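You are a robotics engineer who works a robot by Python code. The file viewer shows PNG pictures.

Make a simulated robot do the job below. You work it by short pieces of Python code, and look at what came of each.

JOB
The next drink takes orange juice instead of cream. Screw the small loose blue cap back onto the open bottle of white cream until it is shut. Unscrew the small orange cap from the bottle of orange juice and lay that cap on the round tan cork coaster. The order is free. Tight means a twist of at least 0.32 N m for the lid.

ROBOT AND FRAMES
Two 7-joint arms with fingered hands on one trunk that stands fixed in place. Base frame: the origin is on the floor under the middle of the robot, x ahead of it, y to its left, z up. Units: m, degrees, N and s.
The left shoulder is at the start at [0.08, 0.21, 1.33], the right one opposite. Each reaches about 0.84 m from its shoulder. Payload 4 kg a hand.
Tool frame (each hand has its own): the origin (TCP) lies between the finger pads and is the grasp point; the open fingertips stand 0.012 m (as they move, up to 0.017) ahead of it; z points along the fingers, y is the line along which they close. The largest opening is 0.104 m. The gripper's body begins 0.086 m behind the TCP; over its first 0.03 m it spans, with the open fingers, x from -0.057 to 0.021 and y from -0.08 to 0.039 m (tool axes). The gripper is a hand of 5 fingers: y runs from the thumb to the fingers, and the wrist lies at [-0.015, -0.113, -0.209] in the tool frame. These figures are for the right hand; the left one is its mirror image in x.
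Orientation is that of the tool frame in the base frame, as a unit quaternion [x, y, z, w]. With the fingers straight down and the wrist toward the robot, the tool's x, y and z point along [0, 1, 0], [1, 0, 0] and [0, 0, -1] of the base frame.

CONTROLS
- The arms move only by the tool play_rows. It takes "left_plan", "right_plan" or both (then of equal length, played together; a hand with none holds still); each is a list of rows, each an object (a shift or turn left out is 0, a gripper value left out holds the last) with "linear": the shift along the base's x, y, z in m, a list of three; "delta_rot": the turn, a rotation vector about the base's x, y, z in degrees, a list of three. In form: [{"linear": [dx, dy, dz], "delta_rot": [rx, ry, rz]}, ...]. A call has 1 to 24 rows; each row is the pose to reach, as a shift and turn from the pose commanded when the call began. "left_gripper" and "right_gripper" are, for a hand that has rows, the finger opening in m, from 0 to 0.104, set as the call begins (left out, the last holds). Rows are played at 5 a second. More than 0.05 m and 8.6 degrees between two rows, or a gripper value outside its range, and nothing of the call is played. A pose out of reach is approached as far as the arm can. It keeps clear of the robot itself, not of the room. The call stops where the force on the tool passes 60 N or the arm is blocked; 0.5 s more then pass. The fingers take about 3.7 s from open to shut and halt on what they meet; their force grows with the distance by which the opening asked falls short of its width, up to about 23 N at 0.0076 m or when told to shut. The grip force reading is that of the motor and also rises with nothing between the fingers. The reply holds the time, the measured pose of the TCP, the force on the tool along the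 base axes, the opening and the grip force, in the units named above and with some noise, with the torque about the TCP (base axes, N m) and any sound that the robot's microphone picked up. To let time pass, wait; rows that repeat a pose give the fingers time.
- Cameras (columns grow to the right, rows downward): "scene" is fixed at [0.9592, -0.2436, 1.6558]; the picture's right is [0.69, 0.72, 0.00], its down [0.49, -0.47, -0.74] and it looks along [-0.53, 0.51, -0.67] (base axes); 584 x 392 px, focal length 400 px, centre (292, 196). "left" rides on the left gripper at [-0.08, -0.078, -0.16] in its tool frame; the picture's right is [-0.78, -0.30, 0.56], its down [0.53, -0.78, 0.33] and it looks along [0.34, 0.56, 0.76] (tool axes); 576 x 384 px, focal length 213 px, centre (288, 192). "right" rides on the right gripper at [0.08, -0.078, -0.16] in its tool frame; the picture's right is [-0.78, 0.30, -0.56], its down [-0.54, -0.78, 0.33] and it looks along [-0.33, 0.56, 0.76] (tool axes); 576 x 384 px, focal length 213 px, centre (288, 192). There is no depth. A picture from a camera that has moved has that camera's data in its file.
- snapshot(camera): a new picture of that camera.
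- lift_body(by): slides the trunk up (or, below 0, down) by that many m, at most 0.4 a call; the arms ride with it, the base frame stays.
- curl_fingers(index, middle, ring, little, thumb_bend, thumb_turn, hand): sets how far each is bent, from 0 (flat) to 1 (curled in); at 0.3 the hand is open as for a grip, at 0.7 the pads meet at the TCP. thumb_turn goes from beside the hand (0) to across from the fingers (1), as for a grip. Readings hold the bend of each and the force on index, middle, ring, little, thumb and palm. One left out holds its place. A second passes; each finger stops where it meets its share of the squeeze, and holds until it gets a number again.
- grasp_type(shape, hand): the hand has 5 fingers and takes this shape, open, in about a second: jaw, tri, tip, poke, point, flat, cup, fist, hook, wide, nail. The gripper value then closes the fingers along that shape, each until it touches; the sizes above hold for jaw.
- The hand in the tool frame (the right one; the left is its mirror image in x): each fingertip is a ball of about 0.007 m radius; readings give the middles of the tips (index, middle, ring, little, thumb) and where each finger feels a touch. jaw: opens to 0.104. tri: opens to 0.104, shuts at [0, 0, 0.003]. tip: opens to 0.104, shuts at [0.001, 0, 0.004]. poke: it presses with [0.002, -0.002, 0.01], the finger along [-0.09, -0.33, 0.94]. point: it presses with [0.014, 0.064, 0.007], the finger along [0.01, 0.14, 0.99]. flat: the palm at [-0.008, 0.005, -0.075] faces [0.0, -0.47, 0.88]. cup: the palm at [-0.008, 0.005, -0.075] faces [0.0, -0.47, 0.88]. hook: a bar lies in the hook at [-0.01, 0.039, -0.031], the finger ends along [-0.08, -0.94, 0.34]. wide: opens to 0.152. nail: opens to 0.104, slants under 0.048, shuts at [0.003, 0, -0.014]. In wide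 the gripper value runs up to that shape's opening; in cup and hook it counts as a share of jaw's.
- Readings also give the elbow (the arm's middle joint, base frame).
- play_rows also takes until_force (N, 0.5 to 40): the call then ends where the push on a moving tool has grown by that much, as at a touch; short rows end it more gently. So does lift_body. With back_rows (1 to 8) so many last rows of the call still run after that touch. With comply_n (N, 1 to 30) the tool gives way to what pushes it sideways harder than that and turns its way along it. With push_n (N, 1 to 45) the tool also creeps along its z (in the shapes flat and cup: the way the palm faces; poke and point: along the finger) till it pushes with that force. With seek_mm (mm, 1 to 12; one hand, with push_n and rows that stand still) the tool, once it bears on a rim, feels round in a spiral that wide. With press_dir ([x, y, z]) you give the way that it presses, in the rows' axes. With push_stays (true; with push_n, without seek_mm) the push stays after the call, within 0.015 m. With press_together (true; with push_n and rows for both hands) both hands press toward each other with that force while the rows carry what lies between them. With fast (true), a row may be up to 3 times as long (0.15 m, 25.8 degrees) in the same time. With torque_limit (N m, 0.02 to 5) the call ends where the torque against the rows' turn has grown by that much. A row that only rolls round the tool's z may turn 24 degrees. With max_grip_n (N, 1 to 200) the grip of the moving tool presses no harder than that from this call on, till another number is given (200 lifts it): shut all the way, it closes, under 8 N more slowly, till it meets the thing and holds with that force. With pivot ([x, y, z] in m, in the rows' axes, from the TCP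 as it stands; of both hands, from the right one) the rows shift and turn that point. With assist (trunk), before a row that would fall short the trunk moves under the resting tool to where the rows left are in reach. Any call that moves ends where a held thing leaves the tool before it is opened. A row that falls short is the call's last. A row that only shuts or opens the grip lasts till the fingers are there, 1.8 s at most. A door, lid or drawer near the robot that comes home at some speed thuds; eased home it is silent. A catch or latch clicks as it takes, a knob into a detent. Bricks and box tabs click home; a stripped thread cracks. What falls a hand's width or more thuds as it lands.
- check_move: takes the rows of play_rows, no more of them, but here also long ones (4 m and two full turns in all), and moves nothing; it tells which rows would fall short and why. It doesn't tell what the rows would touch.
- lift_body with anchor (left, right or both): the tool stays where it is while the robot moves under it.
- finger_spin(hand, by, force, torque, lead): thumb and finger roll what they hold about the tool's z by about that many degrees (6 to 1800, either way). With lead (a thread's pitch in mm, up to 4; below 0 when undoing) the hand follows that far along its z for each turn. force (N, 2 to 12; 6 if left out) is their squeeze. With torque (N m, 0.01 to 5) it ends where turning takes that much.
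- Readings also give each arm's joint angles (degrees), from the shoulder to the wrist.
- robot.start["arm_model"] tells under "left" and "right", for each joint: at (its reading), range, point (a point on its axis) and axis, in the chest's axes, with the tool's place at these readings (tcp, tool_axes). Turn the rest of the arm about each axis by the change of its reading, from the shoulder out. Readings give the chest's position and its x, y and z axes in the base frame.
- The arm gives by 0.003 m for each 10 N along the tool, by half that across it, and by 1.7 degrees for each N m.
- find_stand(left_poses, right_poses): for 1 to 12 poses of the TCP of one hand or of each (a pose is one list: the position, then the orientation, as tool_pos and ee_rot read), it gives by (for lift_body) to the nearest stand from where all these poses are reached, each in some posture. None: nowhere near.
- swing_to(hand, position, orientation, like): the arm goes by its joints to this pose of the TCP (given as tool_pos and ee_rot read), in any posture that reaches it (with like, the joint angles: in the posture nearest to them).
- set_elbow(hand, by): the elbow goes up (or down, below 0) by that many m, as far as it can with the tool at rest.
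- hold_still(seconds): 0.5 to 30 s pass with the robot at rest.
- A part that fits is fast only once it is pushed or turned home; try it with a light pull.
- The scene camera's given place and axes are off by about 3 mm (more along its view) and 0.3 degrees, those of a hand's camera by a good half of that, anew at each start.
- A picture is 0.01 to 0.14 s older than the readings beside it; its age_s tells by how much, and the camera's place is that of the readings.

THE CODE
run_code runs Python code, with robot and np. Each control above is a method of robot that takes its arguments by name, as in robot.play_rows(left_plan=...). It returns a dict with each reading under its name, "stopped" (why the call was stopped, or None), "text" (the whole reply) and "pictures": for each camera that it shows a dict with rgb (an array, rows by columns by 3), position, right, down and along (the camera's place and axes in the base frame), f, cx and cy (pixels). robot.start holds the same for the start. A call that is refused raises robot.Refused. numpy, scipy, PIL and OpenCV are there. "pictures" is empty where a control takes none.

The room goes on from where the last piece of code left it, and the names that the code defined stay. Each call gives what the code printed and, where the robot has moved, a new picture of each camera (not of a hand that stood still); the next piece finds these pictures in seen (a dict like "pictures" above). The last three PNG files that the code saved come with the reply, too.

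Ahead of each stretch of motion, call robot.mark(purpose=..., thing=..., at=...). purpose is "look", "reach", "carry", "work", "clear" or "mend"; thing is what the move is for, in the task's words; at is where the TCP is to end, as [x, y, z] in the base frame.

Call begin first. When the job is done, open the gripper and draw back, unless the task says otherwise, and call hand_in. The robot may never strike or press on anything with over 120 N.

Request:
begin()

```text
The code runs in /workdir/runs/start0.
clock: 0.0
left_tool_pos: [0.4432, 0.3926, 1.3256]
left_ee_rot: [0.707, 0.707, -0.001, -0.001]
left_ft_force: [0.8, -0.4, 0.0]
left_torque: [-0.01, -0.01, 0.0]
left_gripper_width: 0.104
left_grip_force: 0.0
left_shape: jaw
left_bend: [0.3, 0.3, 0.3, 0.3, 0.3, 0.97]
left_finger forces: [0.0, 0.0, 0.0, 0.0, 0.0, 0.0]
left_fingertips: [[-0.0061, 0.058, 0.0029], [0.0115, 0.0596, 0.0039], [0.0274, 0.0596, -0.0003], [0.0427, 0.0565, -0.0193], [0.0002, -0.0589, 0.002]]
left_joint angles: [63.7, 82.5, -28.9, 94.6, 68.2, -115.4, 11.7]
left_elbow: [0.2008, 0.4804, 1.2733]
right_tool_pos: [0.5488, -0.0645, 1.2613]
right_ee_rot: [0.707, 0.708, -0.002, -0.001]
right_ft_force: [-0.2, -0.9, -0.1]
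right_torque: [0.02, -0.01, 0.04]
right_gripper_width: 0.1037
right_grip_force: 0.1
right_shape: jaw
right_bend: [0.3, 0.3, 0.3, 0.3, 0.3, 0.97]
right_finger forces: [0.0, 0.0, 0.0, 0.0, 0.0, 0.0]
right_fingertips: [[0.006, 0.0582, 0.0026], [-0.0107, 0.0592, 0.0044], [-0.0287, 0.0589, 0.0002], [-0.0435, 0.0568, -0.0191], [0.0001, -0.059, 0.0021]]
right_joint angles: [-33.5, 68.2, 18.2, 88.9, -32.4, -114.1, -3.5]
right_elbow: [0.3016, -0.0596, 1.1984]
trunk travel left (down, up): [-0.705, 0.135]
chest position: [0.0037, 0.0024, 1.3305]
chest axes: [[1.0, 0.0002, -0.0026], [-0.0002, 1.0, -0.0015], [0.0026, 0.0015, 1.0]]
at 0 s; pictures: scene, right, left
```

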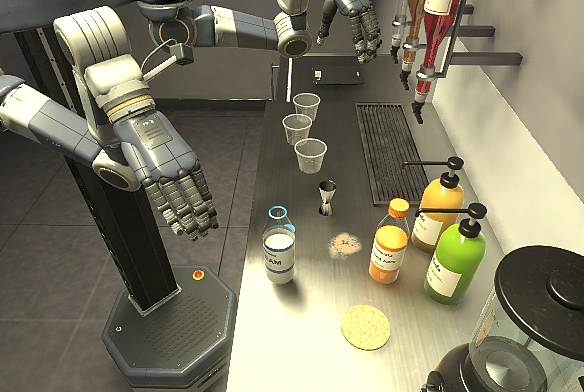

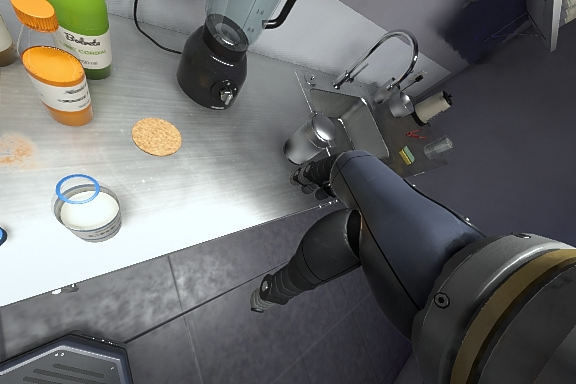

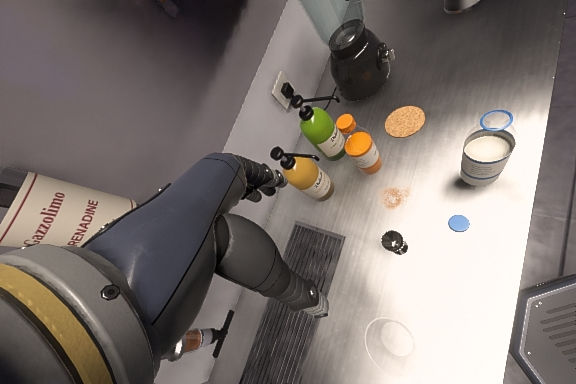

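```python
from PIL import Image
import json
S=robot.start
print(S.keys())
for k,p in S['pictures'].items():
    print(k,{a:(b if a!='rgb' else b.shape) for a,b in p.items()})
print(S['arm_model'])
def crop(p,box,sc,name):
    im=Image.fromarray(np.asarray(p['rgb']).astype(np.uint8)).crop(box)
    im=im.resize((im.width*sc,im.height*sc),Image.BICUBIC); im.save(name)
P0=S['pictures']
crop(P0['scene'],(240,160,500,360),5,'a.png')
crop(P0['right'],(0,0,240,260),4,'b.png')
crop(P0['left'],(300,80,540,270),5,'c.png')
```

```text
dict_keys(['stopped', 'text', 'clock', 'left_tool_pos', 'left_ee_rot', 'left_ft_force', 'left_torque', 'left_gripper_width', 'left_grip_force', 'left_shape', 'left_bend', 'left_finger forces', 'left_fingertips', 'left_joint angles', 'left_elbow', 'right_tool_pos', 'right_ee_rot', 'right_ft_force', 'right_torque', 'right_gripper_width', 'right_grip_force', 'right_shape', 'right_bend', 'right_finger forces', 'right_fingertips', 'right_joint angles', 'right_elbow', 'trunk travel left (down, up)', 'chest position', 'chest axes', 'pictures', 'arm_model'])
scene {'position': array([ 0.9592, -0.2436,  1.6558]), 'right': array([0.6911, 0.7228, 0.    ]), 'down': array([ 0.4863, -0.465 , -0.7398]), 'along': array([-0.5347,  0.5112, -0.6728]), 'f': 399.7, 'cx': 292.0, 'cy': 196.0, 'age_s': 0.093, 'rgb': (392, 584, 3)}
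right {'position': array([0.4725, 0.0146, 1.4212]), 'right': array([ 0.2973, -0.776 ,  0.5564]), 'down': array([-0.7772, -0.5351, -0.331 ]), 'along': array([ 0.5545, -0.334 , -0.7622]), 'f': 212.9, 'cx': 288.0, 'cy': 192.0, 'age_s': 0.039, 'rgb': (384, 576, 3)}
left {'position': array([0.3659, 0.3147, 1.4871]), 'right': array([-0.2981, -0.7757, -0.5564]), 'down': array([-0.7768,  0.5358, -0.3308]), 'along': array([ 0.5546,  0.3336, -0.7622]), 'f': 212.9, 'cx': 288.0, 'cy': 192.0, 'age_s': 0.04, 'rgb': (384, 576, 3)}
{'left': {'at': [63.7, 82.53, -28.9, 94.65, 68.19, -115.43, 11.71], 'range': [[-107.0, 107.0], [-66.0, 124.0], [-147.0, 147.0], [2.0, 147.0], [-164.0, 164.0], [-115.0, 115.0], [-172.0, 172.0]], 'point': [[0.0763, 0.2078, 0.0706], [0.0765, 0.208, 0.0006], [0.1161, 0.288, -0.0108], [0.1988, 0.4769, -0.055], [0.2319, 0.4416, 0.0303], [0.3225, 0.4039, 0.2091], [0.3648, 0.404, 0.1534]], 'axis': [[-0.0026, -0.0015, 1.0], [0.8965, -0.4431, 0.0017], [-0.4397, -0.8891, 0.1274], [0.7583, -0.4435, -0.4778], [-0.4441, 0.1851, -0.8766], [-0.1613, -0.979, -0.125], [-0.6052, -0.0019, 0.7961]], 'slides': [False, False, False, False, False, False, False], 'tcp': [0.4368, 0.3893, 0.0004], 'tool_axes': [[-0.0003, 1.0, 0.0021], [1.0, 0.0003, 0.0042], [0.0042, 0.0022, -1.0]]}, 'right': {'at': [-33.5, 68.24, 18.17, 88.87, -32.37, -114.12, -3.49], 'range': [[-107.0, 107.0], [-66.0, 124.0], [-147.0, 147.0], [2.0, 147.0], [-164.0, 164.0], [-115.0, 115.0], [-172.0, 172.0]], 'point': [[0.0763, -0.2122, 0.07], [0.0765, -0.212, 0.0], [0.1463, -0.1659, -0.0331], [0.2998, -0.0567, -0.1281], [0.3305, -0.0725, -0.0363], [0.4282, -0.0841, 0.1425], [0.4705, -0.084, 0.0867]], 'axis': [[0.0026, 0.0015, -1.0], [0.552, -0.8339, 0.0002], [0.7754, 0.5132, -0.3679], [0.4288, -0.8556, -0.2898], [0.4788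, -0.0568, 0.8761], [-0.0479, -0.9981, -0.0385], [0.6044, 0.0017, -0.7967]], 'slides': [False, False, False, False, False, False, False], 'tcp': [0.5423, -0.0686, -0.0664], 'tool_axes': [[-0.0005, 1.0, 0.0018], [1.0, 0.0005, 0.0032], [0.0032, 0.0018, -1.0]]}}
at 0 s; pictures: a.png, b.png, c.png
```

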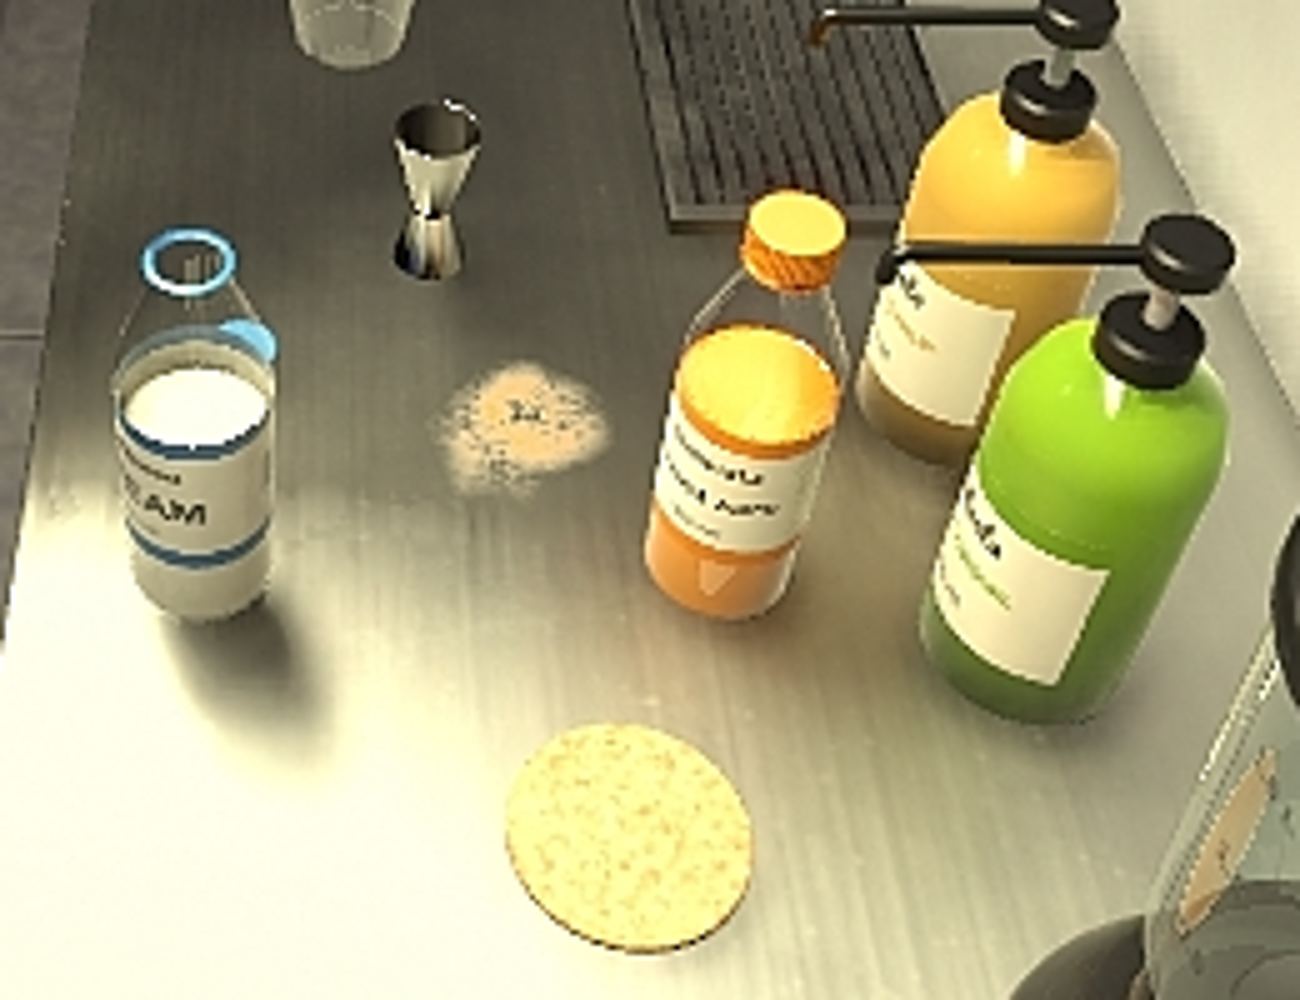

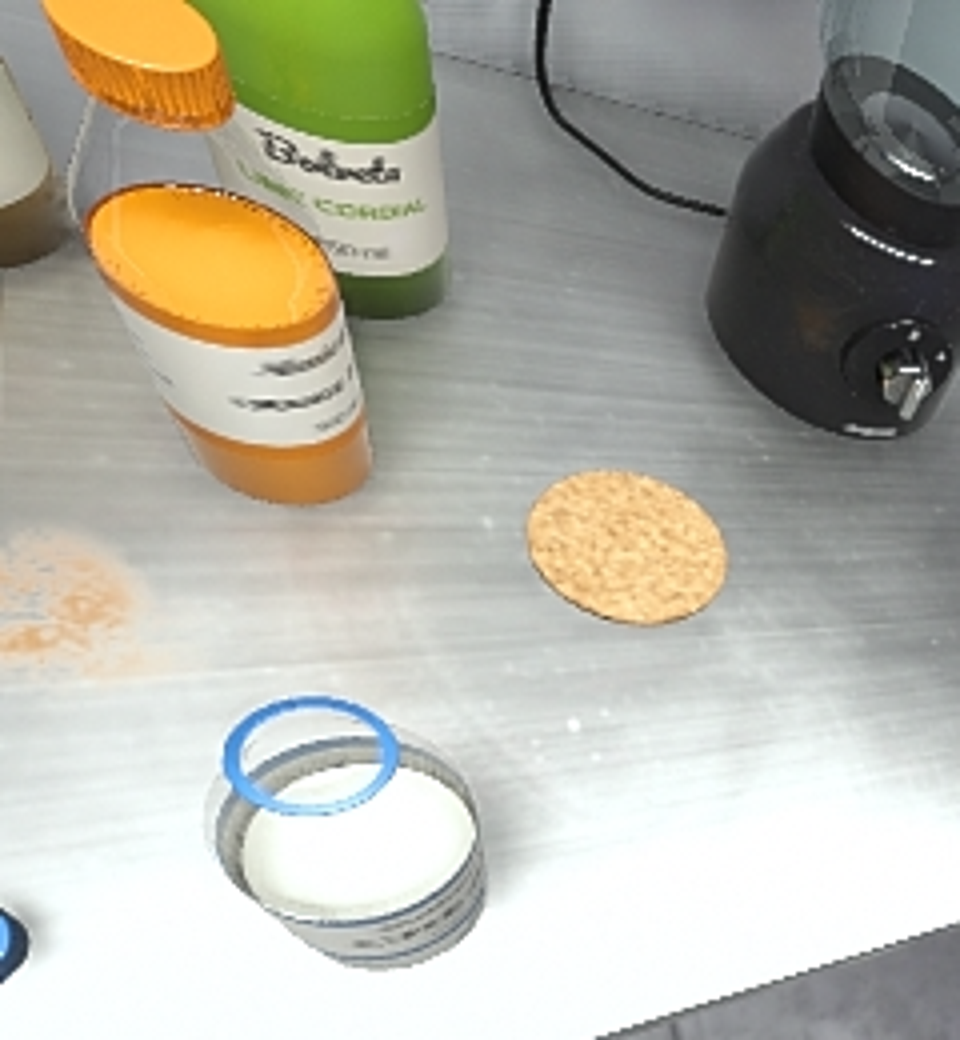

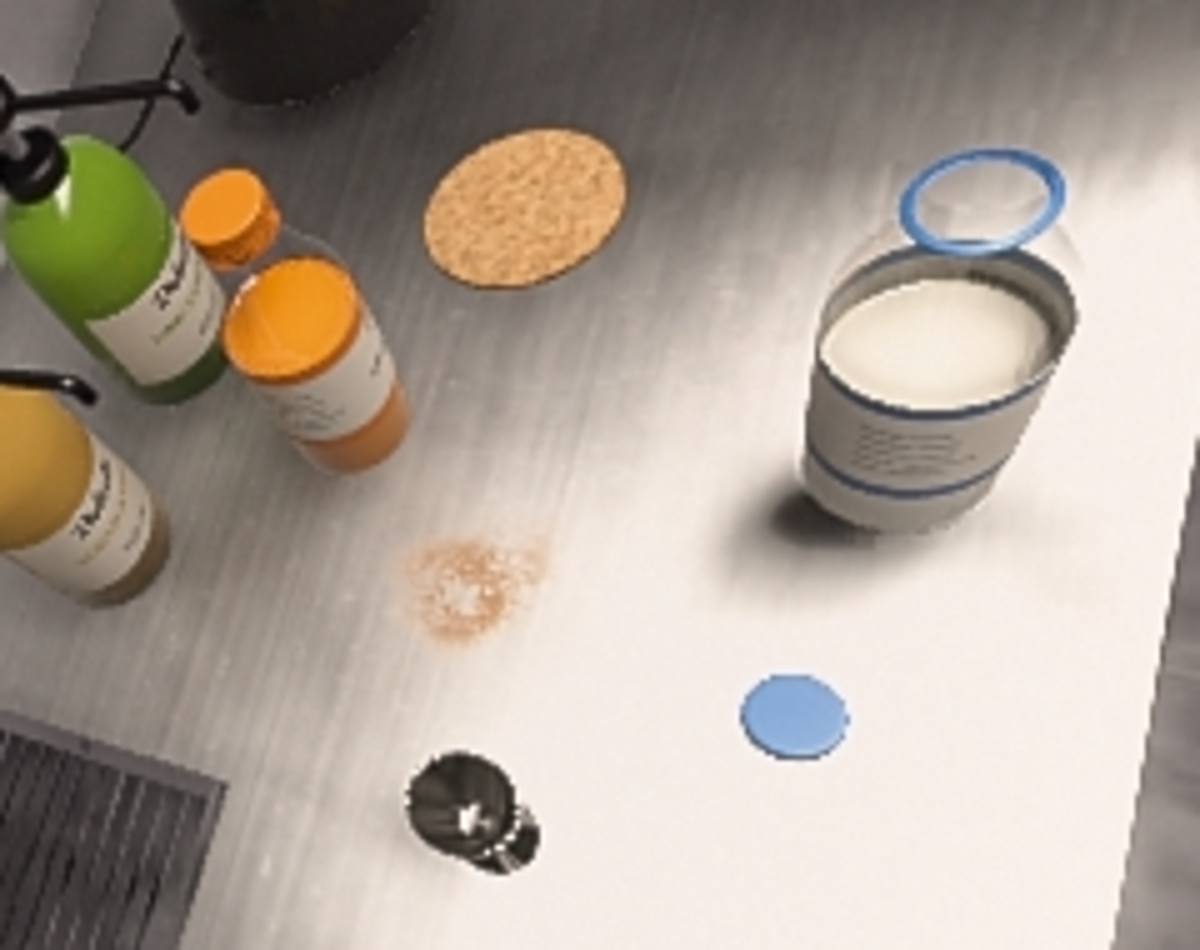

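```python
def ray(p,uv):
    d=np.array(p['along'])+np.array(p['right'])*(uv[0]-p['cx'])/p['f']+np.array(p['down'])*(uv[1]-p['cy'])/p['f']
    return np.array(p['position'],float),d/np.linalg.norm(d)
def proj(p,X):
    X=np.atleast_2d(X)-np.array(p['position']); z=X@np.array(p['along'])
    return np.stack([p['cx']+p['f']*(X@np.array(p['right']))/z,p['cy']+p['f']*(X@np.array(p['down']))/z],-1)
def tri(obs):
    A=np.zeros((3,3));b=np.zeros(3)
    for p,uv in obs:
        o,d=ray(p,uv);M=np.eye(3)-np.outer(d,d);A+=M;b+=M@o
    X=np.linalg.solve(A,b)
    return X,[np.round(proj(p,X)[0]-uv,1) for p,uv in obs]
def onz(p,uv,z):
    o,d=ray(p,uv);return o+d*(z-o[2])/d[2]
a=lambda x,y:(P0['scene'],(240+x/5,160+y/5))
b=lambda x,y:(P0['right'],(x/4,y/4))
c=lambda x,y:(P0['left'],(300+x/5,80+y/5))
np.set_printoptions(precision=4,suppress=True,linewidth=160)
print('ring',tri([a(189,262),b(311,756),c(983,201)]))
print('coaster',tri([a(629,836),b(627,546),c(525,207)]))
print('ocap top',tri([a(797,222),b(131,22),c(223,204)]))
print('ocap top',tri([a(797,222),c(223,204)]))
print('bcap top',tri([a(240,341),c(795,715)]))
print('juice top',tri([a(757,385),b(212,258),c(292,317)]))
print('cream top',tri([a(196,408),b(358,840),c(935,345)]))
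print('jigger top',tri([a(437,127),c(461,803)]))
print('green spout',tri([a(886,272),c(190,105)]))
print('yellow spout',tri([a(818,38),c(88,396)]))
```

```text
ring (array([0.5363, 0.121 , 1.1047]), [array([-0.5,  0.2]), array([-1.5,  1.5]), array([-1.7, -0.8])])
coaster (array([0.7572, 0.1546, 0.9132]), [array([-0.8, -0.2]), array([0.2, 0.8]), array([-1.2, -0.2])])
ocap top (array([0.699 , 0.2909, 1.1261]), [array([0. , 0.3]), array([-1.4, -0. ]), array([-0.1, -0.4])])
ocap top (array([0.6983, 0.2915, 1.1259]), [array([-0.2,  0.1]), array([-0.1, -0. ])])
bcap top (array([0.457, 0.221, 0.925]), [array([-0.5,  0. ]), array([-0.7, -0.1])])
juice top (array([0.6986, 0.2915, 1.0328]), [array([-0.1,  0. ]), array([-0.4,  1.1]), array([-0.6, -0.5])])
cream top (array([0.536 , 0.1218, 1.0168]), [array([-0.7,  0.4]), array([-1.7,  0.8]), array([-1.3, -0.8])])
jigger top (array([0.4684, 0.3487, 0.9969]), [array([-0.2,  0. ]), array([-0.2, -0. ])])
green spout (array([0.7433, 0.2789, 1.1399]), [array([-0.1,  0. ]), array([-0., -0.])])
yellow spout (array([0.6455, 0.3781, 1.1388]), [array([-0.1,  0. ]), array([-0.1, -0. ])])
at 0 s; pictures: none, as the robot has not moved
```

```python
def avg(cam,n=8):
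    ps=[robot.snapshot(camera=cam)['pictures'][cam] for _ in range(n)]
    p=dict(ps[-1]); p['rgb']=np.mean([q['rgb'].astype(float) for q in ps],0)
    for k in ('position','right','down','along'): p[k]=np.mean([q[k] for q in ps],0)
    p['sd']=np.std([q['position'] for q in ps],0)
    return p
A0={k:avg(k) for k in ('scene','left','right')}
for k,p in A0.items(): print(k,p['position'],p['right'],p['down'],p['along'],p['sd'])
crop(A0['scene'],(230,0,584,260),4,'a.png')
crop(A0['left'],(0,0,576,384),2,'b.png')
crop(A0['scene'],(250,195,310,295),12,'c.png')
print(robot.snapshot(camera='scene')['text'])
```

```text
scene [ 0.9592 -0.2436  1.6558] [0.6911 0.7228 0.    ] [ 0.4863 -0.465  -0.7398] [-0.5347  0.5112 -0.6728] [0. 0. 0.]
left [0.3659 0.3147 1.4871] [-0.2981 -0.7757 -0.5564] [-0.7768  0.5358 -0.3308] [ 0.5546  0.3336 -0.7622] [0. 0. 0.]
right [0.4725 0.0146 1.4212] [ 0.2973 -0.776   0.5564] [-0.7772 -0.5351 -0.331 ] [ 0.5545 -0.334  -0.7622] [0. 0. 0.]
taken
at 0 s; pictures: a.png, b.png, c.png
```

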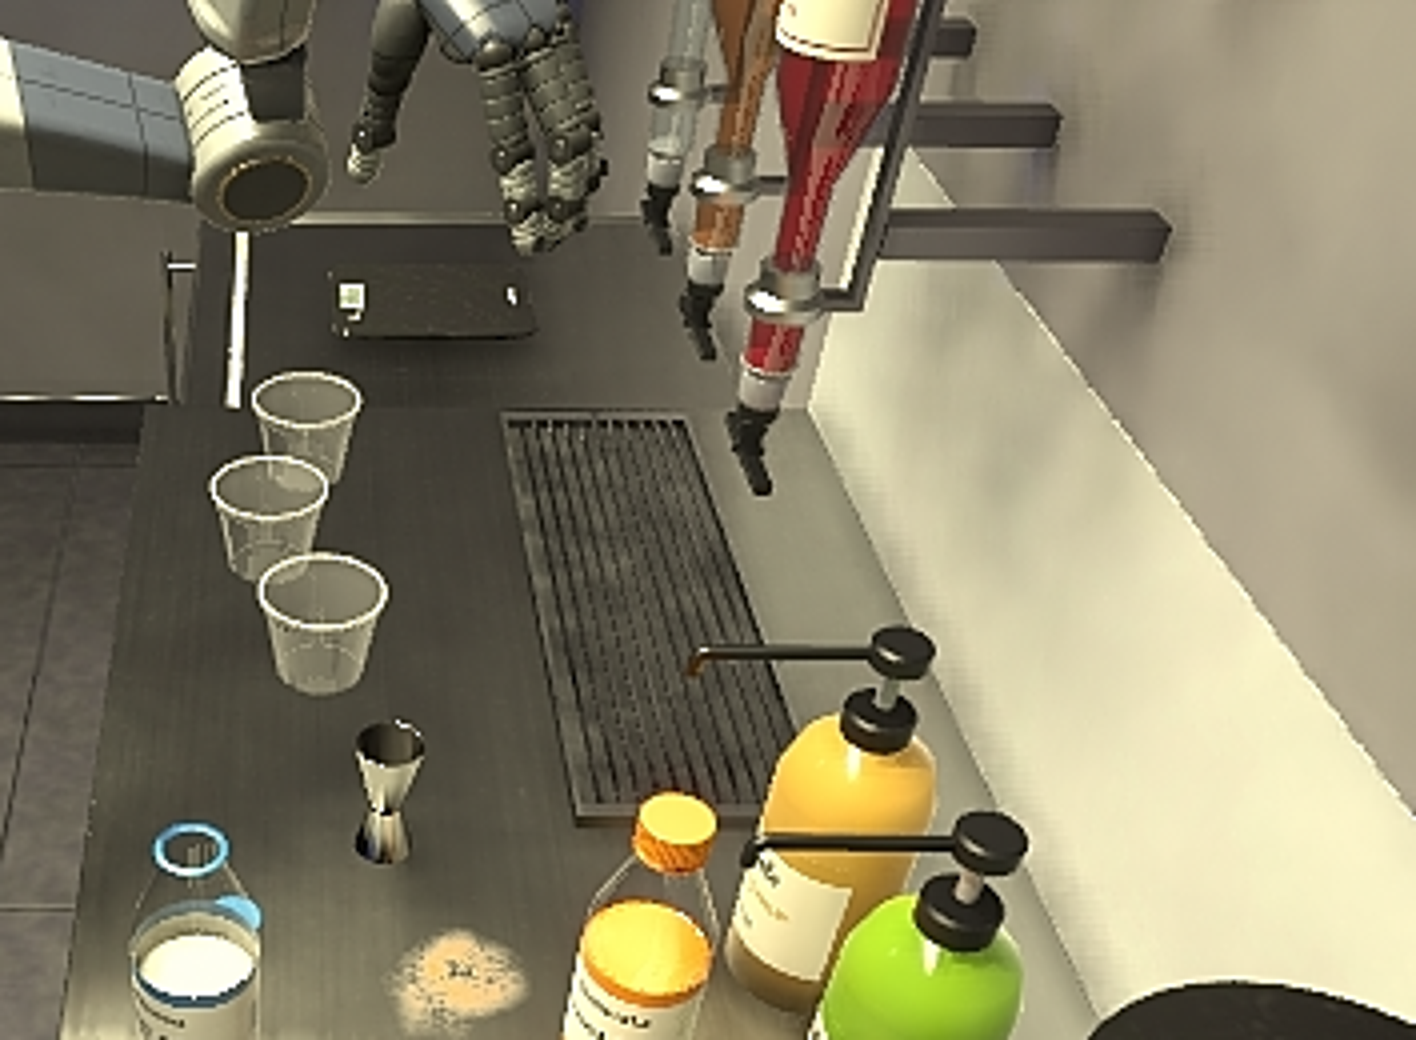

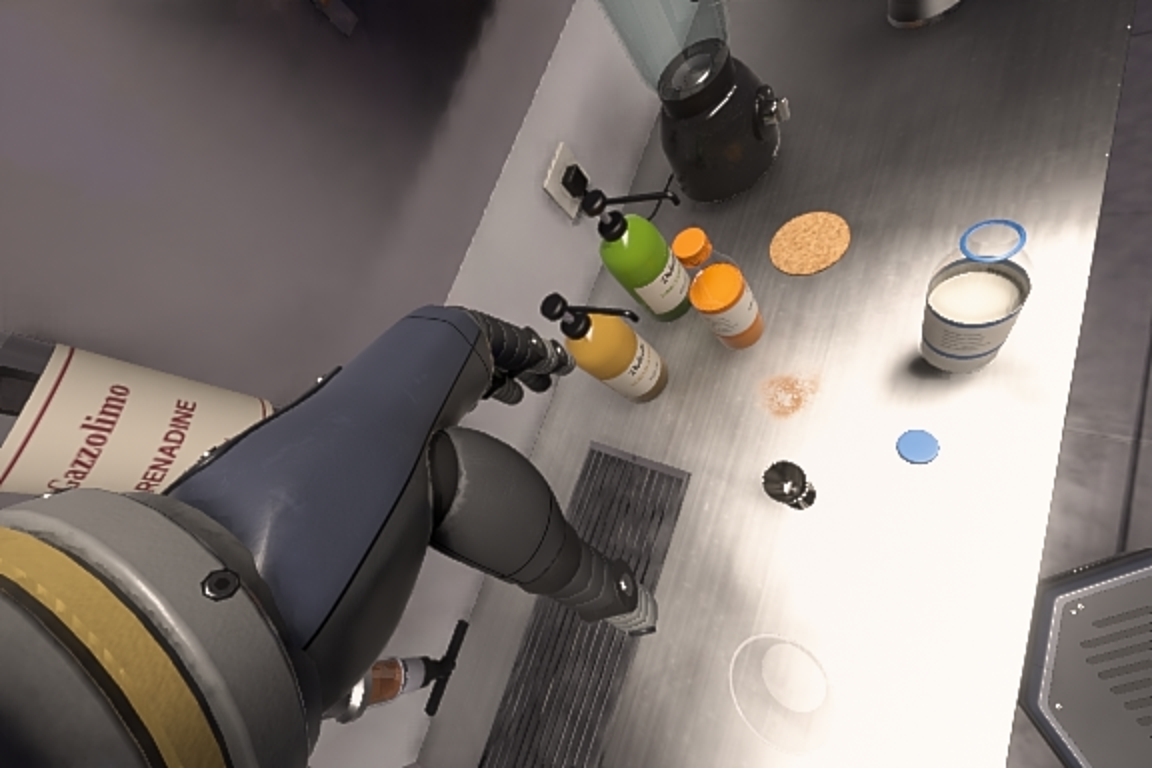

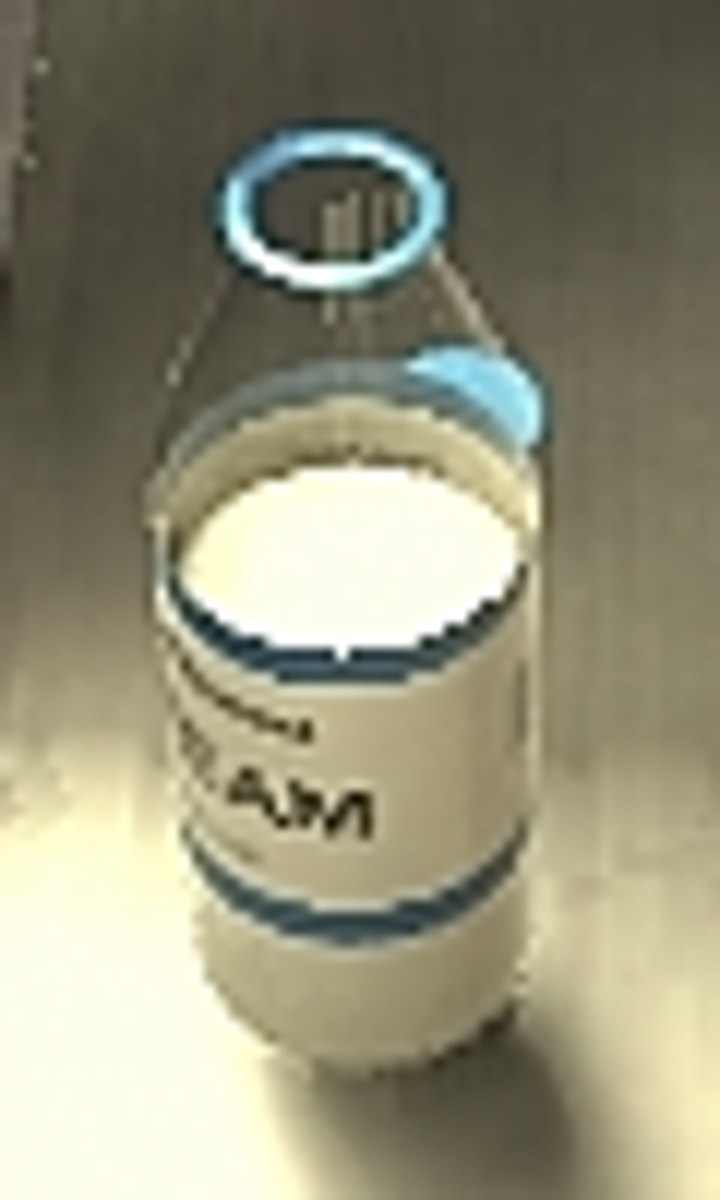

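```python
import cv2
from scipy import ndimage as ni
def enh(p,box,sc,gain=6,sig=4):
    g=np.asarray(p['rgb'],float).mean(2)
    h=g-ni.median_filter(g,size=2*sig+1)
    im=Image.fromarray(np.clip(128+gain*h,0,255).astype(np.uint8)).crop(box)
    return im.resize((im.width*sc,im.height*sc),Image.BICUBIC)
ims=[enh(A0['scene'],(250,185,310,245),8,14),enh(A0['left'],(465,85,525,145),8,14),enh(A0['right'],(40,155,110,215),8,14)]
W=Image.new('L',(sum(i.width for i in ims),480));x=0
for i in ims: W.paste(i,(x,0));x+=i.width
W.save('a.png')
s4=lambda x,y:(A0['scene'],(230+x/4,y/4))
l2=lambda x,y:(A0['left'],(x/2,y/2))
print('green head',tri([s4(990,835),l2(592,202)]))
print('yellow head',tri([s4(902,647),l2(552,306)]))
print('cup1 rim',tri([s4(323,591),l2(780,693)]))
print('mat corner',tri([s4(577,817),l2(691,474)]))
for uv in [(60,1035),(145,410)]: print('edge',onz(*s4(*uv),0.909))
for uv in [(1130,10),(1005,765)]: print('edge',onz(*l2(*uv),0.909))
for uv in [(269,487),(306,399)]: print('cup',onz(*s4(*uv),0.99))
print('hang2 tip',tri([s4(708,355),l2(430,712)]),tri([s4(708,355),l2(462,625)]))
print('hang collar',tri([s4(706,268),l2(412,675)]),tri([s4(765,390),l2(412,675)]))
print('blender',tri([(A0['scene'],(500,357)),l2(692,70),(A0['right'],(225,33))]))
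for z in (1.15,1.2,1.25): print(z,onz(*s4(762,490),z),onz(*s4(708,355),z))
crop(A0['scene'],(375,190,425,250),14,'b.png')
```

```text
green head (array([0.8169, 0.3534, 1.1563]), [array([ 0.1, -0.1]), array([0.1, 0. ])])
yellow head (array([0.7182, 0.4522, 1.1556]), [array([ 0.3, -0.2]), array([0.2, 0.1])])
cup1 rim (array([0.3051, 0.4565, 0.9758]), [array([-0.2,  0. ]), array([-0.3, -0.2])])
mat corner (array([0.5473, 0.4541, 0.9158]), [array([-0.6,  0.2]), array([-0.6, -0.1])])
edge [0.4484 0.0907 0.909 ]
edge [-0.0764  0.6133  0.909 ]
edge [ 0.7764 -0.2396  0.909 ]
edge [0.2085 0.3259 0.909 ]
cup [0.1932 0.5114 0.99  ]
cup [0.1156 0.6305 0.99  ]
hang2 tip (array([0.391 , 0.7961, 1.0821]), [array([ 2.4, -2.5]), array([4.5, 0.1])]) (array([0.4498, 0.6803, 1.1384]), [array([ 0.5, -0.5]), array([0.8, 0.1])])
hang collar (array([0.42  , 0.7062, 1.1823]), [array([ 0.3, -0.4]), array([0.6, 0. ])]) (array([0.4335, 0.8256, 1.0673]), [array([ 4.5, -5.2]), array([ 8.3, -0.3])])
blender (array([0.9711, 0.1564, 1.0989]), [array([-0.5,  0.7]), array([0.2, 0.1]), array([-0.3, -1. ])])
1.15 [0.5804 0.5377 1.15  ] [0.4619 0.6564 1.15  ]
1.2 [0.6179 0.4604 1.2   ] [0.511  0.5674 1.2   ]
1.25 [0.6553 0.3832 1.25  ] [0.5602 0.4785 1.25  ]
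at 0 s; pictures: a.png, b.png
```

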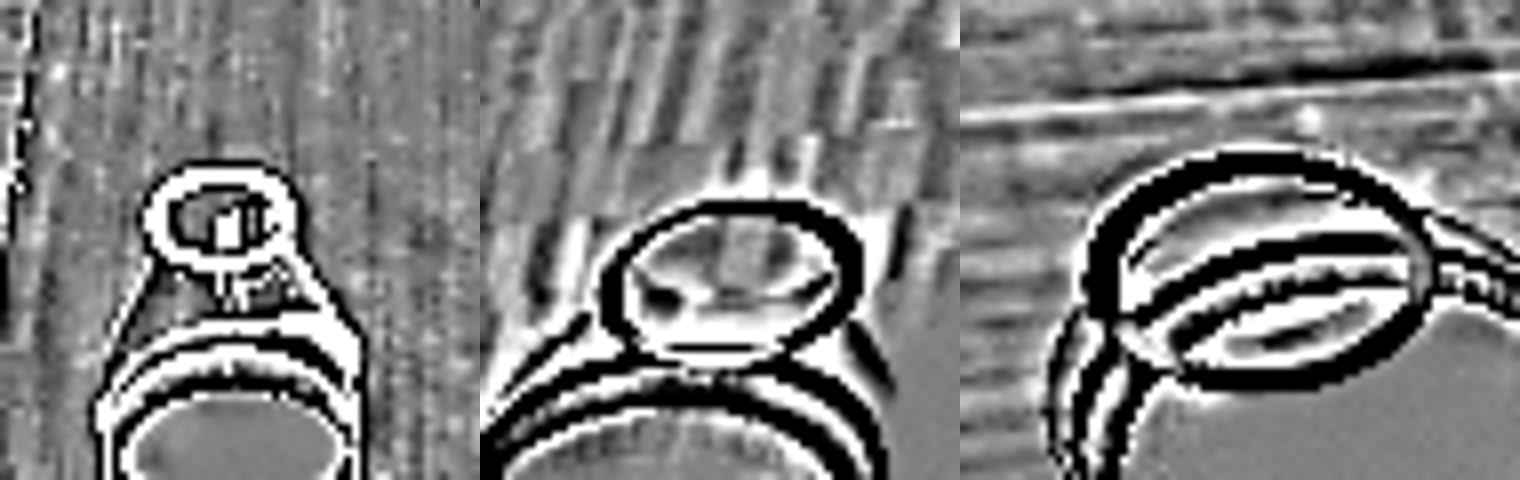

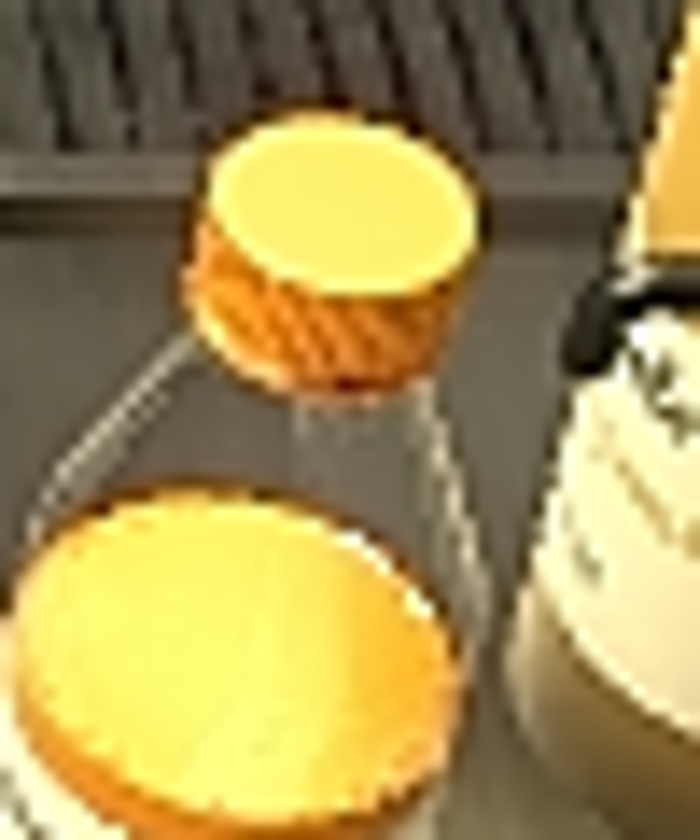

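```python
from scipy.spatial.transform import Rotation as Rot, Slerp
from scipy.optimize import least_squares
AM=S['arm_model']
CH0=np.array(S['chest position']);CA=np.array(S['chest axes']).T
def rodr(ax,t):
    ax=np.array(ax)/np.linalg.norm(ax);K=np.array([[0,-ax[2],ax[1]],[ax[2],0,-ax[0]],[-ax[1],ax[0],0]])
    return np.eye(3)+np.sin(t)*K+(1-np.cos(t))*K@K
def fk(h,q,cz=CH0[2]):
    m=AM[h];R=np.eye(3);t=np.zeros(3);pts=[]
    for i in range(7):
        p=np.array(m['point'][i]);pts.append(R@p+t)
        Ri=rodr(m['axis'][i],np.radians(q[i]-m['at'][i]))
        t=R@(p-Ri@p)+t;R=R@Ri
    pts.append(R@np.array(m['tcp'])+t)
    c=np.array([CH0[0],CH0[1],cz])
    return np.array(pts)@CA.T+c, CA@R@np.array(m['tool_axes']).T
def Rz(d): return Rot.from_euler('z',d,degrees=True).as_matrix()
def Ry(d): return Rot.from_euler('y',d,degrees=True).as_matrix()
def Rx(d): return Rot.from_euler('x',d,degrees=True).as_matrix()
RD=np.array([[0,1,0],[1,0,0],[0,0,-1.]]).T
def top(yaw,tilt=0): return Rz(yaw)@Ry(-tilt)@RD
def side(h,th,pitch=0):
    R=np.array([[0,0,1],[0,-1,0],[1,0,0.]]).T if h=='right' else np.array([[0,0,-1],[0,1,0],[1,0,0.]]).T
    return Rz(th)@Ry(pitch)@R
def Q(R): return Rot.from_matrix(R).as_quat()
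def pose(p,R): return [float(v) for v in list(p)+list(Q(R))]
for h in ('left','right'):
    pts,R=fk(h,S[h+'_joint angles']);print(pts)
def fs(**k):
    r=robot.find_stand(**k); return r['text']
CR=np.array([0.536,0.121]);JU=np.array([0.6985,0.291]);BC=np.array([0.457,0.221]);CO=np.array([0.757,0.1546])
for th in (35,42,50,60): print('R side juice',th,fs(right_poses=[pose([*JU,1.02],side('right',th))]))
for th in (-20,-10,0): print('L side juice',th,fs(left_poses=[pose([*JU,1.02],side('left',th))]))
for y in (-20,-5,10): print('L coaster',y,fs(left_poses=[pose([*CO,0.93],top(y))]))
for t in (0,10,20,30): print('R coaster',t,fs(right_poses=[pose([*CO,0.93],top(22,t))]))
```

```text
[[0.0801 0.2103 1.4006]
 [0.0802 0.2104 1.3306]
 [0.1197 0.2904 1.3189]
 [0.2022 0.4792 1.2741]
 [0.2356 0.4442 1.3594]
 [0.3268 0.407  1.538 ]
 [0.369  0.407  1.4822]
 [0.4406 0.3919 1.329 ]]
[[ 0.0802 -0.2097  1.4006]
 [ 0.0802 -0.2096  1.3306]
 [ 0.1499 -0.1635  1.2972]
 [ 0.3031 -0.0545  1.2015]
 [ 0.3341 -0.0702  1.2932]
 [ 0.4323 -0.0816  1.4718]
 [ 0.4745 -0.0816  1.4159]
 [ 0.5459 -0.0664  1.2625]]
R side juice 35 by: None
R side juice 42 by: None
R side juice 50 by: None
R side juice 60 by: -0.3
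L side juice -20 by: -0.1
L side juice -10 by: -0.1
L side juice 0 by: -0.1
L coaster -20 by: None
L coaster -5 by: -0.2
L coaster 10 by: -0.2
R coaster 0 by: None
R coaster 10 by: None
R coaster 20 by: None
R coaster 30 by: -0.3
at 0 s; pictures: scene
```

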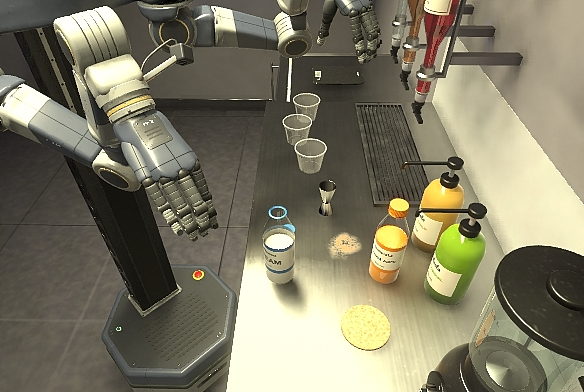

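```python
from PIL import ImageDraw
def overlay(p,box,sc,name,pts=(),circles=(),spheres=()):
    im=Image.fromarray(np.clip(np.asarray(p['rgb']),0,255).astype(np.uint8)).crop(box)
    im=im.resize((im.width*sc,im.height*sc),Image.BICUBIC);d=ImageDraw.Draw(im)
    T=lambda X:(proj(p,X)-np.array(box[:2]))*sc
    for X in pts:
        u,v=T(X)[0];d.ellipse([u-3,v-3,u+3,v+3],outline=(255,0,0))
    for X,r in circles:
        t=np.linspace(0,2*np.pi,60);uv=T(np.array(X)+r*np.stack([np.cos(t),np.sin(t),0*t],1));d.line([tuple(x) for x in uv],fill=(255,0,255))
    for X,r in spheres:
        u,v=T(X)[0];z=(np.array(X)-p['position'])@p['along']
        if z>0.02:
            rr=r*p['f']/z*sc;d.ellipse([u-rr,v-rr,u+rr,v+rr],outline=(0,255,0))
    if name: im.save(name)
    return im
sp=[]
for h in ('left','right'):
    pts,R=fk(h,S[h+'_joint angles'])
    sp+=[(pts[i],0.045) for i in (1,2,3,4,5)]+[(pts[6],0.035)]
    sp+=[(np.array(S[h+'_tool_pos'])+R@np.array(t),0.007) for t in S[h+'_fingertips']]
overlay(A0['scene'],(0,0,400,300),3,'a.png',spheres=sp)
for sh in (0.03,0.04):
  for ang in (39,):
    J=JU-sh*np.array([np.cos(np.radians(ang)),np.sin(np.radians(ang))])
    print(sh,J,[(th,fs(right_poses=[pose([*J,1.03],side('right',th))])) for th in (25,30,35,40,45,90,95,100,105)])
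r=robot.check_move(right_plan=[{'linear':[0.01*i+0.12,0,-0.14]} for i in range(14)]);print(r['text'])
```

```text
0.03 [0.6752 0.2721] [(25, 'by: None'), (30, 'by: None'), (35, 'by: None'), (40, 'by: -0.3'), (45, 'by: -0.3'), (90, 'by: -0.3'), (95, 'by: -0.3'), (100, 'by: None'), (105, 'by: None')]
0.04 [0.6674 0.2658] [(25, 'by: None'), (30, 'by: None'), (35, 'by: None'), (40, 'by: -0.3'), (45, 'by: -0.3'), (90, 'by: -0.3'), (95, 'by: -0.3'), (100, 'by: None'), (105, 'by: None')]
right hand would fall short: row 13, 14 (row 13: joint 4 at its end (1 is at the shoulder); short by 0.009 m and 0.0 degrees; no clear posture reaches the last pose from here; it does with the tool turned by [21.0, -21.0, 0.0] degrees about the base axes; with assist the robot looks for a place from which the rows are in reach)
right fingertips at the last pose, as now bent (base frame): [[0.856, -0.06, 1.119], [0.857, -0.077, 1.118], [0.857, -0.094, 1.122], [0.855, -0.109, 1.141], [0.739, -0.066, 1.12]]
at 0 s; pictures: scene, a.png
```

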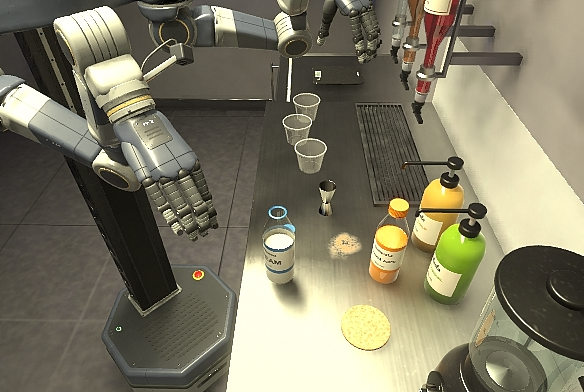

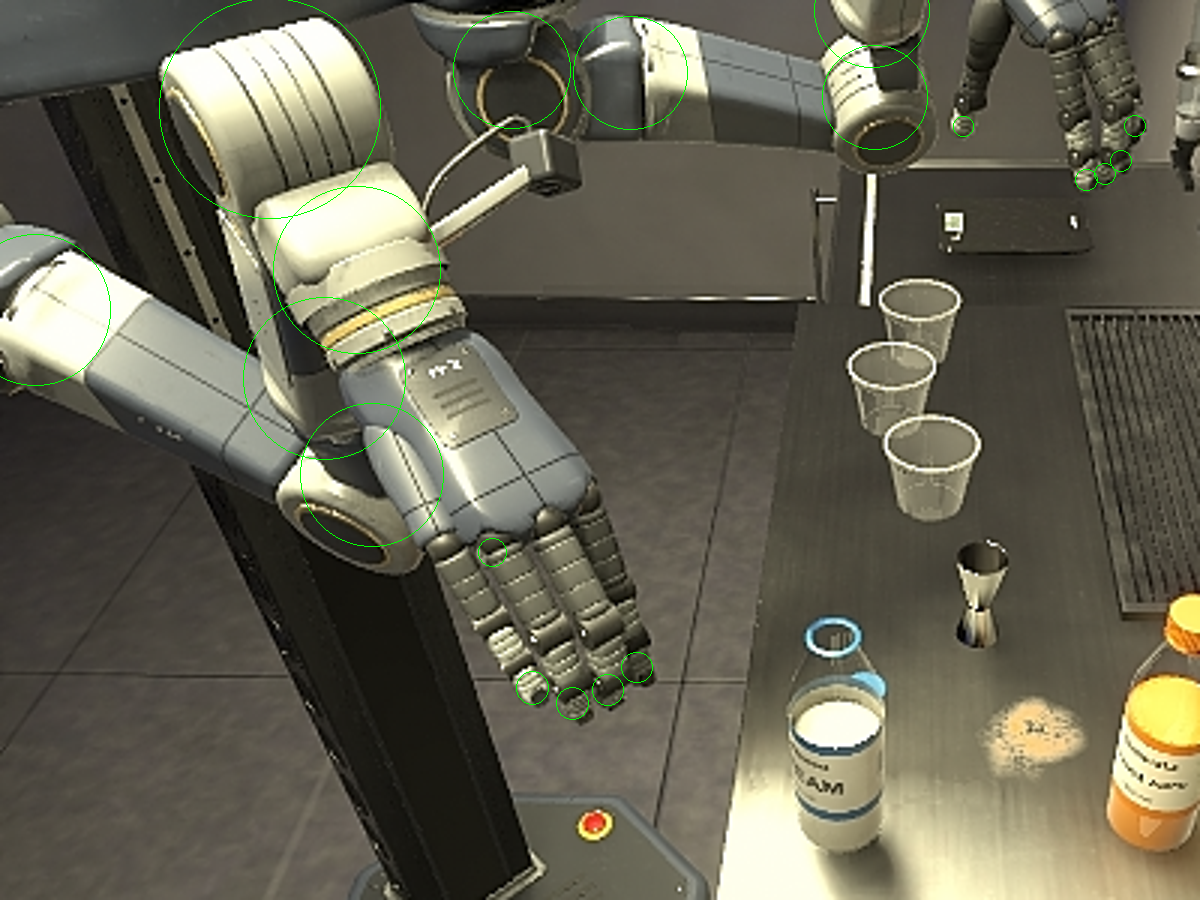

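```python
ZT=0.909
def bottle(xy,r=0.033): return (np.array(xy,float),np.array([[ZT,r],[1.05,r],[1.10,0.019],[1.127,0.019]]))
def cyl(xy,r,z0,z1): return (np.array(xy,float),np.array([[z0,r],[z1,r]]))
def pump(xy): return (np.array(xy,float),np.array([[ZT,0.045],[1.08,0.045],[1.11,0.02],[1.16,0.02]]))
def d_rev(P,ob):
    xy,pr=ob;rho=np.linalg.norm(P[:,:2]-xy,axis=1)
    zs=np.linspace(pr[0,0],pr[-1,0],40);rs=np.interp(zs,pr[:,0],pr[:,1])
    return np.sqrt(np.maximum(rho[:,None]-rs,0)**2+(P[:,2:3]-zs)**2).min(1)
def d_seg(P,a,b):
    a=np.array(a);b=np.array(b);t=np.clip((P-a)@(b-a)/((b-a)@(b-a)),0,1);return np.linalg.norm(P-a-t[:,None]*(b-a),axis=1)
def env(P,cr,ju):
    D={'cream':d_rev(P,bottle(cr)),'juice':d_rev(P,bottle(ju)),'jig':d_rev(P,cyl((0.468,0.349),0.022,ZT,0.998)),
       'green':d_rev(P,pump((0.817,0.353))),'yellow':d_rev(P,pump((0.718,0.452))),
       'gsp':np.minimum(d_seg(P,(0.746,0.282,1.15),(0.817,0.353,1.15)),d_seg(P,(0.746,0.282,1.15),(0.743,0.279,1.137)))-0.005,
       'ysp':np.minimum(d_seg(P,(0.648,0.381,1.15),(0.718,0.452,1.15)),d_seg(P,(0.648,0.381,1.15),(0.6455,0.378,1.137)))-0.005,
       'cups':np.min([d_rev(P,cyl(c_,0.042,ZT,0.978)) for c_ in [(0.305,0.4565),(0.177,0.528),(0.098,0.649)]],0),
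       'hang':np.min([d_rev(P,(np.array(c_),np.array([[1.13,0.045],[1.25,0.03],[1.33,0.045],[1.6,0.045]]))) for c_ in [(0.535,0.592),(0.42,0.706)]],0),
       'blend':d_rev(P,cyl((0.971,0.156),0.1,ZT,1.33))}
    D['table']=np.hypot(np.maximum((0.537-P[:,0]-P[:,1])/1.414,0),np.maximum(P[:,2]-ZT,0))
    return D
def lin(a,b,n,r): return [(*(np.array(a)*(1-t)+np.array(b)*t),r) for t in np.linspace(0,1,n)]
def handsph(h,w=0.104,shape='jaw'):
    s=[(-0.015,-0.113,-0.209,0.051),(-0.015,-0.071,-0.153,0.042),(-0.015,-0.053,-0.129,0.035),(0.084,-0.085,-0.17,0.024),(0.05,-0.075,-0.155,0.01)]
    for x in (0.008,-0.017,-0.042): s+=lin((x,-0.035,-0.112),(x,0.022,-0.085),3,0.017)
    y=w/2+0.007
    for i,(x0,x1) in enumerate([(0.014,0.006),(-0.008,-0.011),(-0.029,-0.028),(-0.048,-0.043)]):
        if shape=='jaw' or i<2:
            m=((x0+x1)/2,0.028+0.6*y,-0.042);s+=lin((x0,0.028,-0.082),m,3,0.01)+lin(m,(x1,y,0.005 if i<3 else -0.015),4,0.008)
        else: s+=lin((x0,0.028,-0.082),(x0,0.02,-0.04),3,0.011)+[(x0,-0.005,-0.045,0.01)]
    s+=lin((0.003,-0.035,-0.1),(0,-0.02-0.55*y,-0.045),3,0.015)+lin((0,-0.02-0.55*y,-0.045),(0,-y,0.004),4,0.009)
    s=np.array(s)
    if h=='left': s[:,0]*=-1
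    return s
def armsph(h,p,R,cz,sw,w=0.104,shape='jaw'):
    s=handsph(h,w,shape).copy();s[:,:3]=s[:,:3]@R.T+p
    W=s[0,:3];Sh=np.array([0.082,0.21 if h=='left' else -0.21,cz]);d=np.linalg.norm(W-Sh);u=(W-Sh)/d
    dn=np.array([0,0,-1.]);dn=dn-u*(dn@u);dn/=np.linalg.norm(dn);out=np.cross(u,dn)*(1 if h=='left' else -1)
    E=(Sh+W)/2+np.sqrt(max(0.3007**2-d*d/4,0))*(np.cos(np.radians(sw))*dn+np.sin(np.radians(sw))*out)
    return np.vstack([s,lin(E,W,10,0.043),lin(Sh,E,8,0.048),[(*E,0.06)]]),d,E
def clear(s,cr=None,ju=None,skip=(),n=4):
    D=env(s[:,:3],CR if cr is None else cr,JU if ju is None else ju)
    o=sorted([(round(float((v-s[:,3]).min()),3),k) for k,v in D.items() if k not in skip]);return o[:n]
print('right at juice')
for J,ths in ((JU,(42,46,50)),((0.66,0.281),(35,40,45)),((0.667,0.266),(35,40,96,100,104))):
    for th in ths:
        s,d,E=armsph('right',np.array([*J,1.03]),side('right',th),1.12,40);print(J,th,round(d,3),clear(s,ju=J,skip=('juice',)))
print('left at coaster')
for J in (JU,(0.66,0.281),(0.667,0.266)):
  for cz in (1.12,1.2):
    for sw in (45,90):
        o=[]
        for y in range(-25,20,5):
            s,d,E=armsph('left',np.array([CO[0]-0.005,CO[1],0.931]),top(y),cz,sw,0.05,'tri');o.append((clear(s,ju=J,skip=('table',),n=3),y,round(d,3)))
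        print(J,cz,sw,max(o))
ims=[]
for k,box,sc in (('scene',(250,190,420,295),6),('left',(330,100,530,240),5),('right',(0,0,140,250),3)):
    cs=[((*CR,ZT),0.03),((*CR,1.03),0.033),((*CR,1.1047),0.0185),((*JU,ZT),0.03),((*JU,1.033),0.033),((*JU,1.126),0.0185),((*JU,1.105),0.0185),((*BC,0.926),0.018),((*BC,ZT),0.018)]
    overlay(A0[k],box,sc,k+'.png',circles=cs)
```

```text
right at juice
[0.6985 0.291 ] 42 0.598 [(0.042, 'jig'), (0.045, 'cream'), (0.055, 'table'), (0.073, 'yellow')]
[0.6985 0.291 ] 46 0.589 [(0.033, 'cream'), (0.055, 'table'), (0.058, 'jig'), (0.07, 'green')]
[0.6985 0.291 ] 50 0.582 [(0.017, 'cream'), (0.055, 'table'), (0.066, 'green'), (0.074, 'jig')]
(0.66, 0.281) 35 0.586 [(0.034, 'jig'), (0.055, 'table'), (0.062, 'cream'), (0.095, 'yellow')]
(0.66, 0.281) 40 0.572 [(0.047, 'cream'), (0.051, 'jig'), (0.055, 'table'), (0.1, 'yellow')]
(0.66, 0.281) 45 0.559 [(0.033, 'cream'), (0.054, 'table'), (0.068, 'jig'), (0.101, 'gsp')]
(0.667, 0.266) 35 0.578 [(0.045, 'jig'), (0.046, 'cream'), (0.055, 'table'), (0.104, 'yellow')]
(0.667, 0.266) 40 0.564 [(0.031, 'cream'), (0.055, 'table'), (0.063, 'jig'), (0.107, 'gsp')]
(0.667, 0.266) 96 0.567 [(0.001, 'cream'), (0.055, 'table'), (0.066, 'green'), (0.089, 'gsp')]
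(0.667, 0.266) 100 0.578 [(0.014, 'cream'), (0.055, 'table'), (0.064, 'green'), (0.089, 'gsp')]
(0.667, 0.266) 104 0.59 [(0.026, 'cream'), (0.055, 'table'), (0.063, 'green'), (0.088, 'gsp')]
left at coaster
[0.6985 0.291 ] 1.12 45 ([(0.036, 'juice'), (0.043, 'cream'), (0.057, 'jig')], -15, np.float64(0.565))
[0.6985 0.291 ] 1.12 90 ([(0.041, 'juice'), (0.043, 'cream'), (0.061, 'blend')], -10, np.float64(0.562))
[0.6985 0.291 ] 1.2 45 ([(0.036, 'juice'), (0.042, 'cream'), (0.061, 'blend')], -15, np.float64(0.568))
[0.6985 0.291 ] 1.2 90 ([(0.041, 'juice'), (0.044, 'cream'), (0.061, 'blend')], -10, np.float64(0.565))
(0.66, 0.281) 1.12 45 ([(0.028, 'cream'), (0.034, 'juice'), (0.057, 'jig')], -5, np.float64(0.56))
(0.66, 0.281) 1.12 90 ([(0.034, 'juice'), (0.035, 'cream'), (0.061, 'blend')], -5, np.float64(0.56))
(0.66, 0.281) 1.2 45 ([(0.027, 'cream'), (0.034, 'juice'), (0.061, 'blend')], -5, np.float64(0.563))
(0.66, 0.281) 1.2 90 ([(0.034, 'juice'), (0.036, 'cream'), (0.061, 'blend')], -5, np.float64(0.563))
(0.667, 0.266) 1.12 45 ([(0.022, 'juice'), (0.028, 'cream'), (0.057, 'jig')], -5, np.float64(0.56))
(0.667, 0.266) 1.12 90 ([(0.028, 'cream'), (0.029, 'juice'), (0.062, 'blend')], 0, np.float64(0.559))
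(0.667, 0.266) 1.2 45 ([(0.022, 'juice'), (0.027, 'cream'), (0.061, 'blend')], -5, np.float64(0.563))
(0.667, 0.266) 1.2 90 ([(0.029, 'cream'), (0.029, 'juice'), (0.062, 'blend')], 0, np.float64(0.562))
at 0 s; pictures: scene.png, left.png, right.png
```

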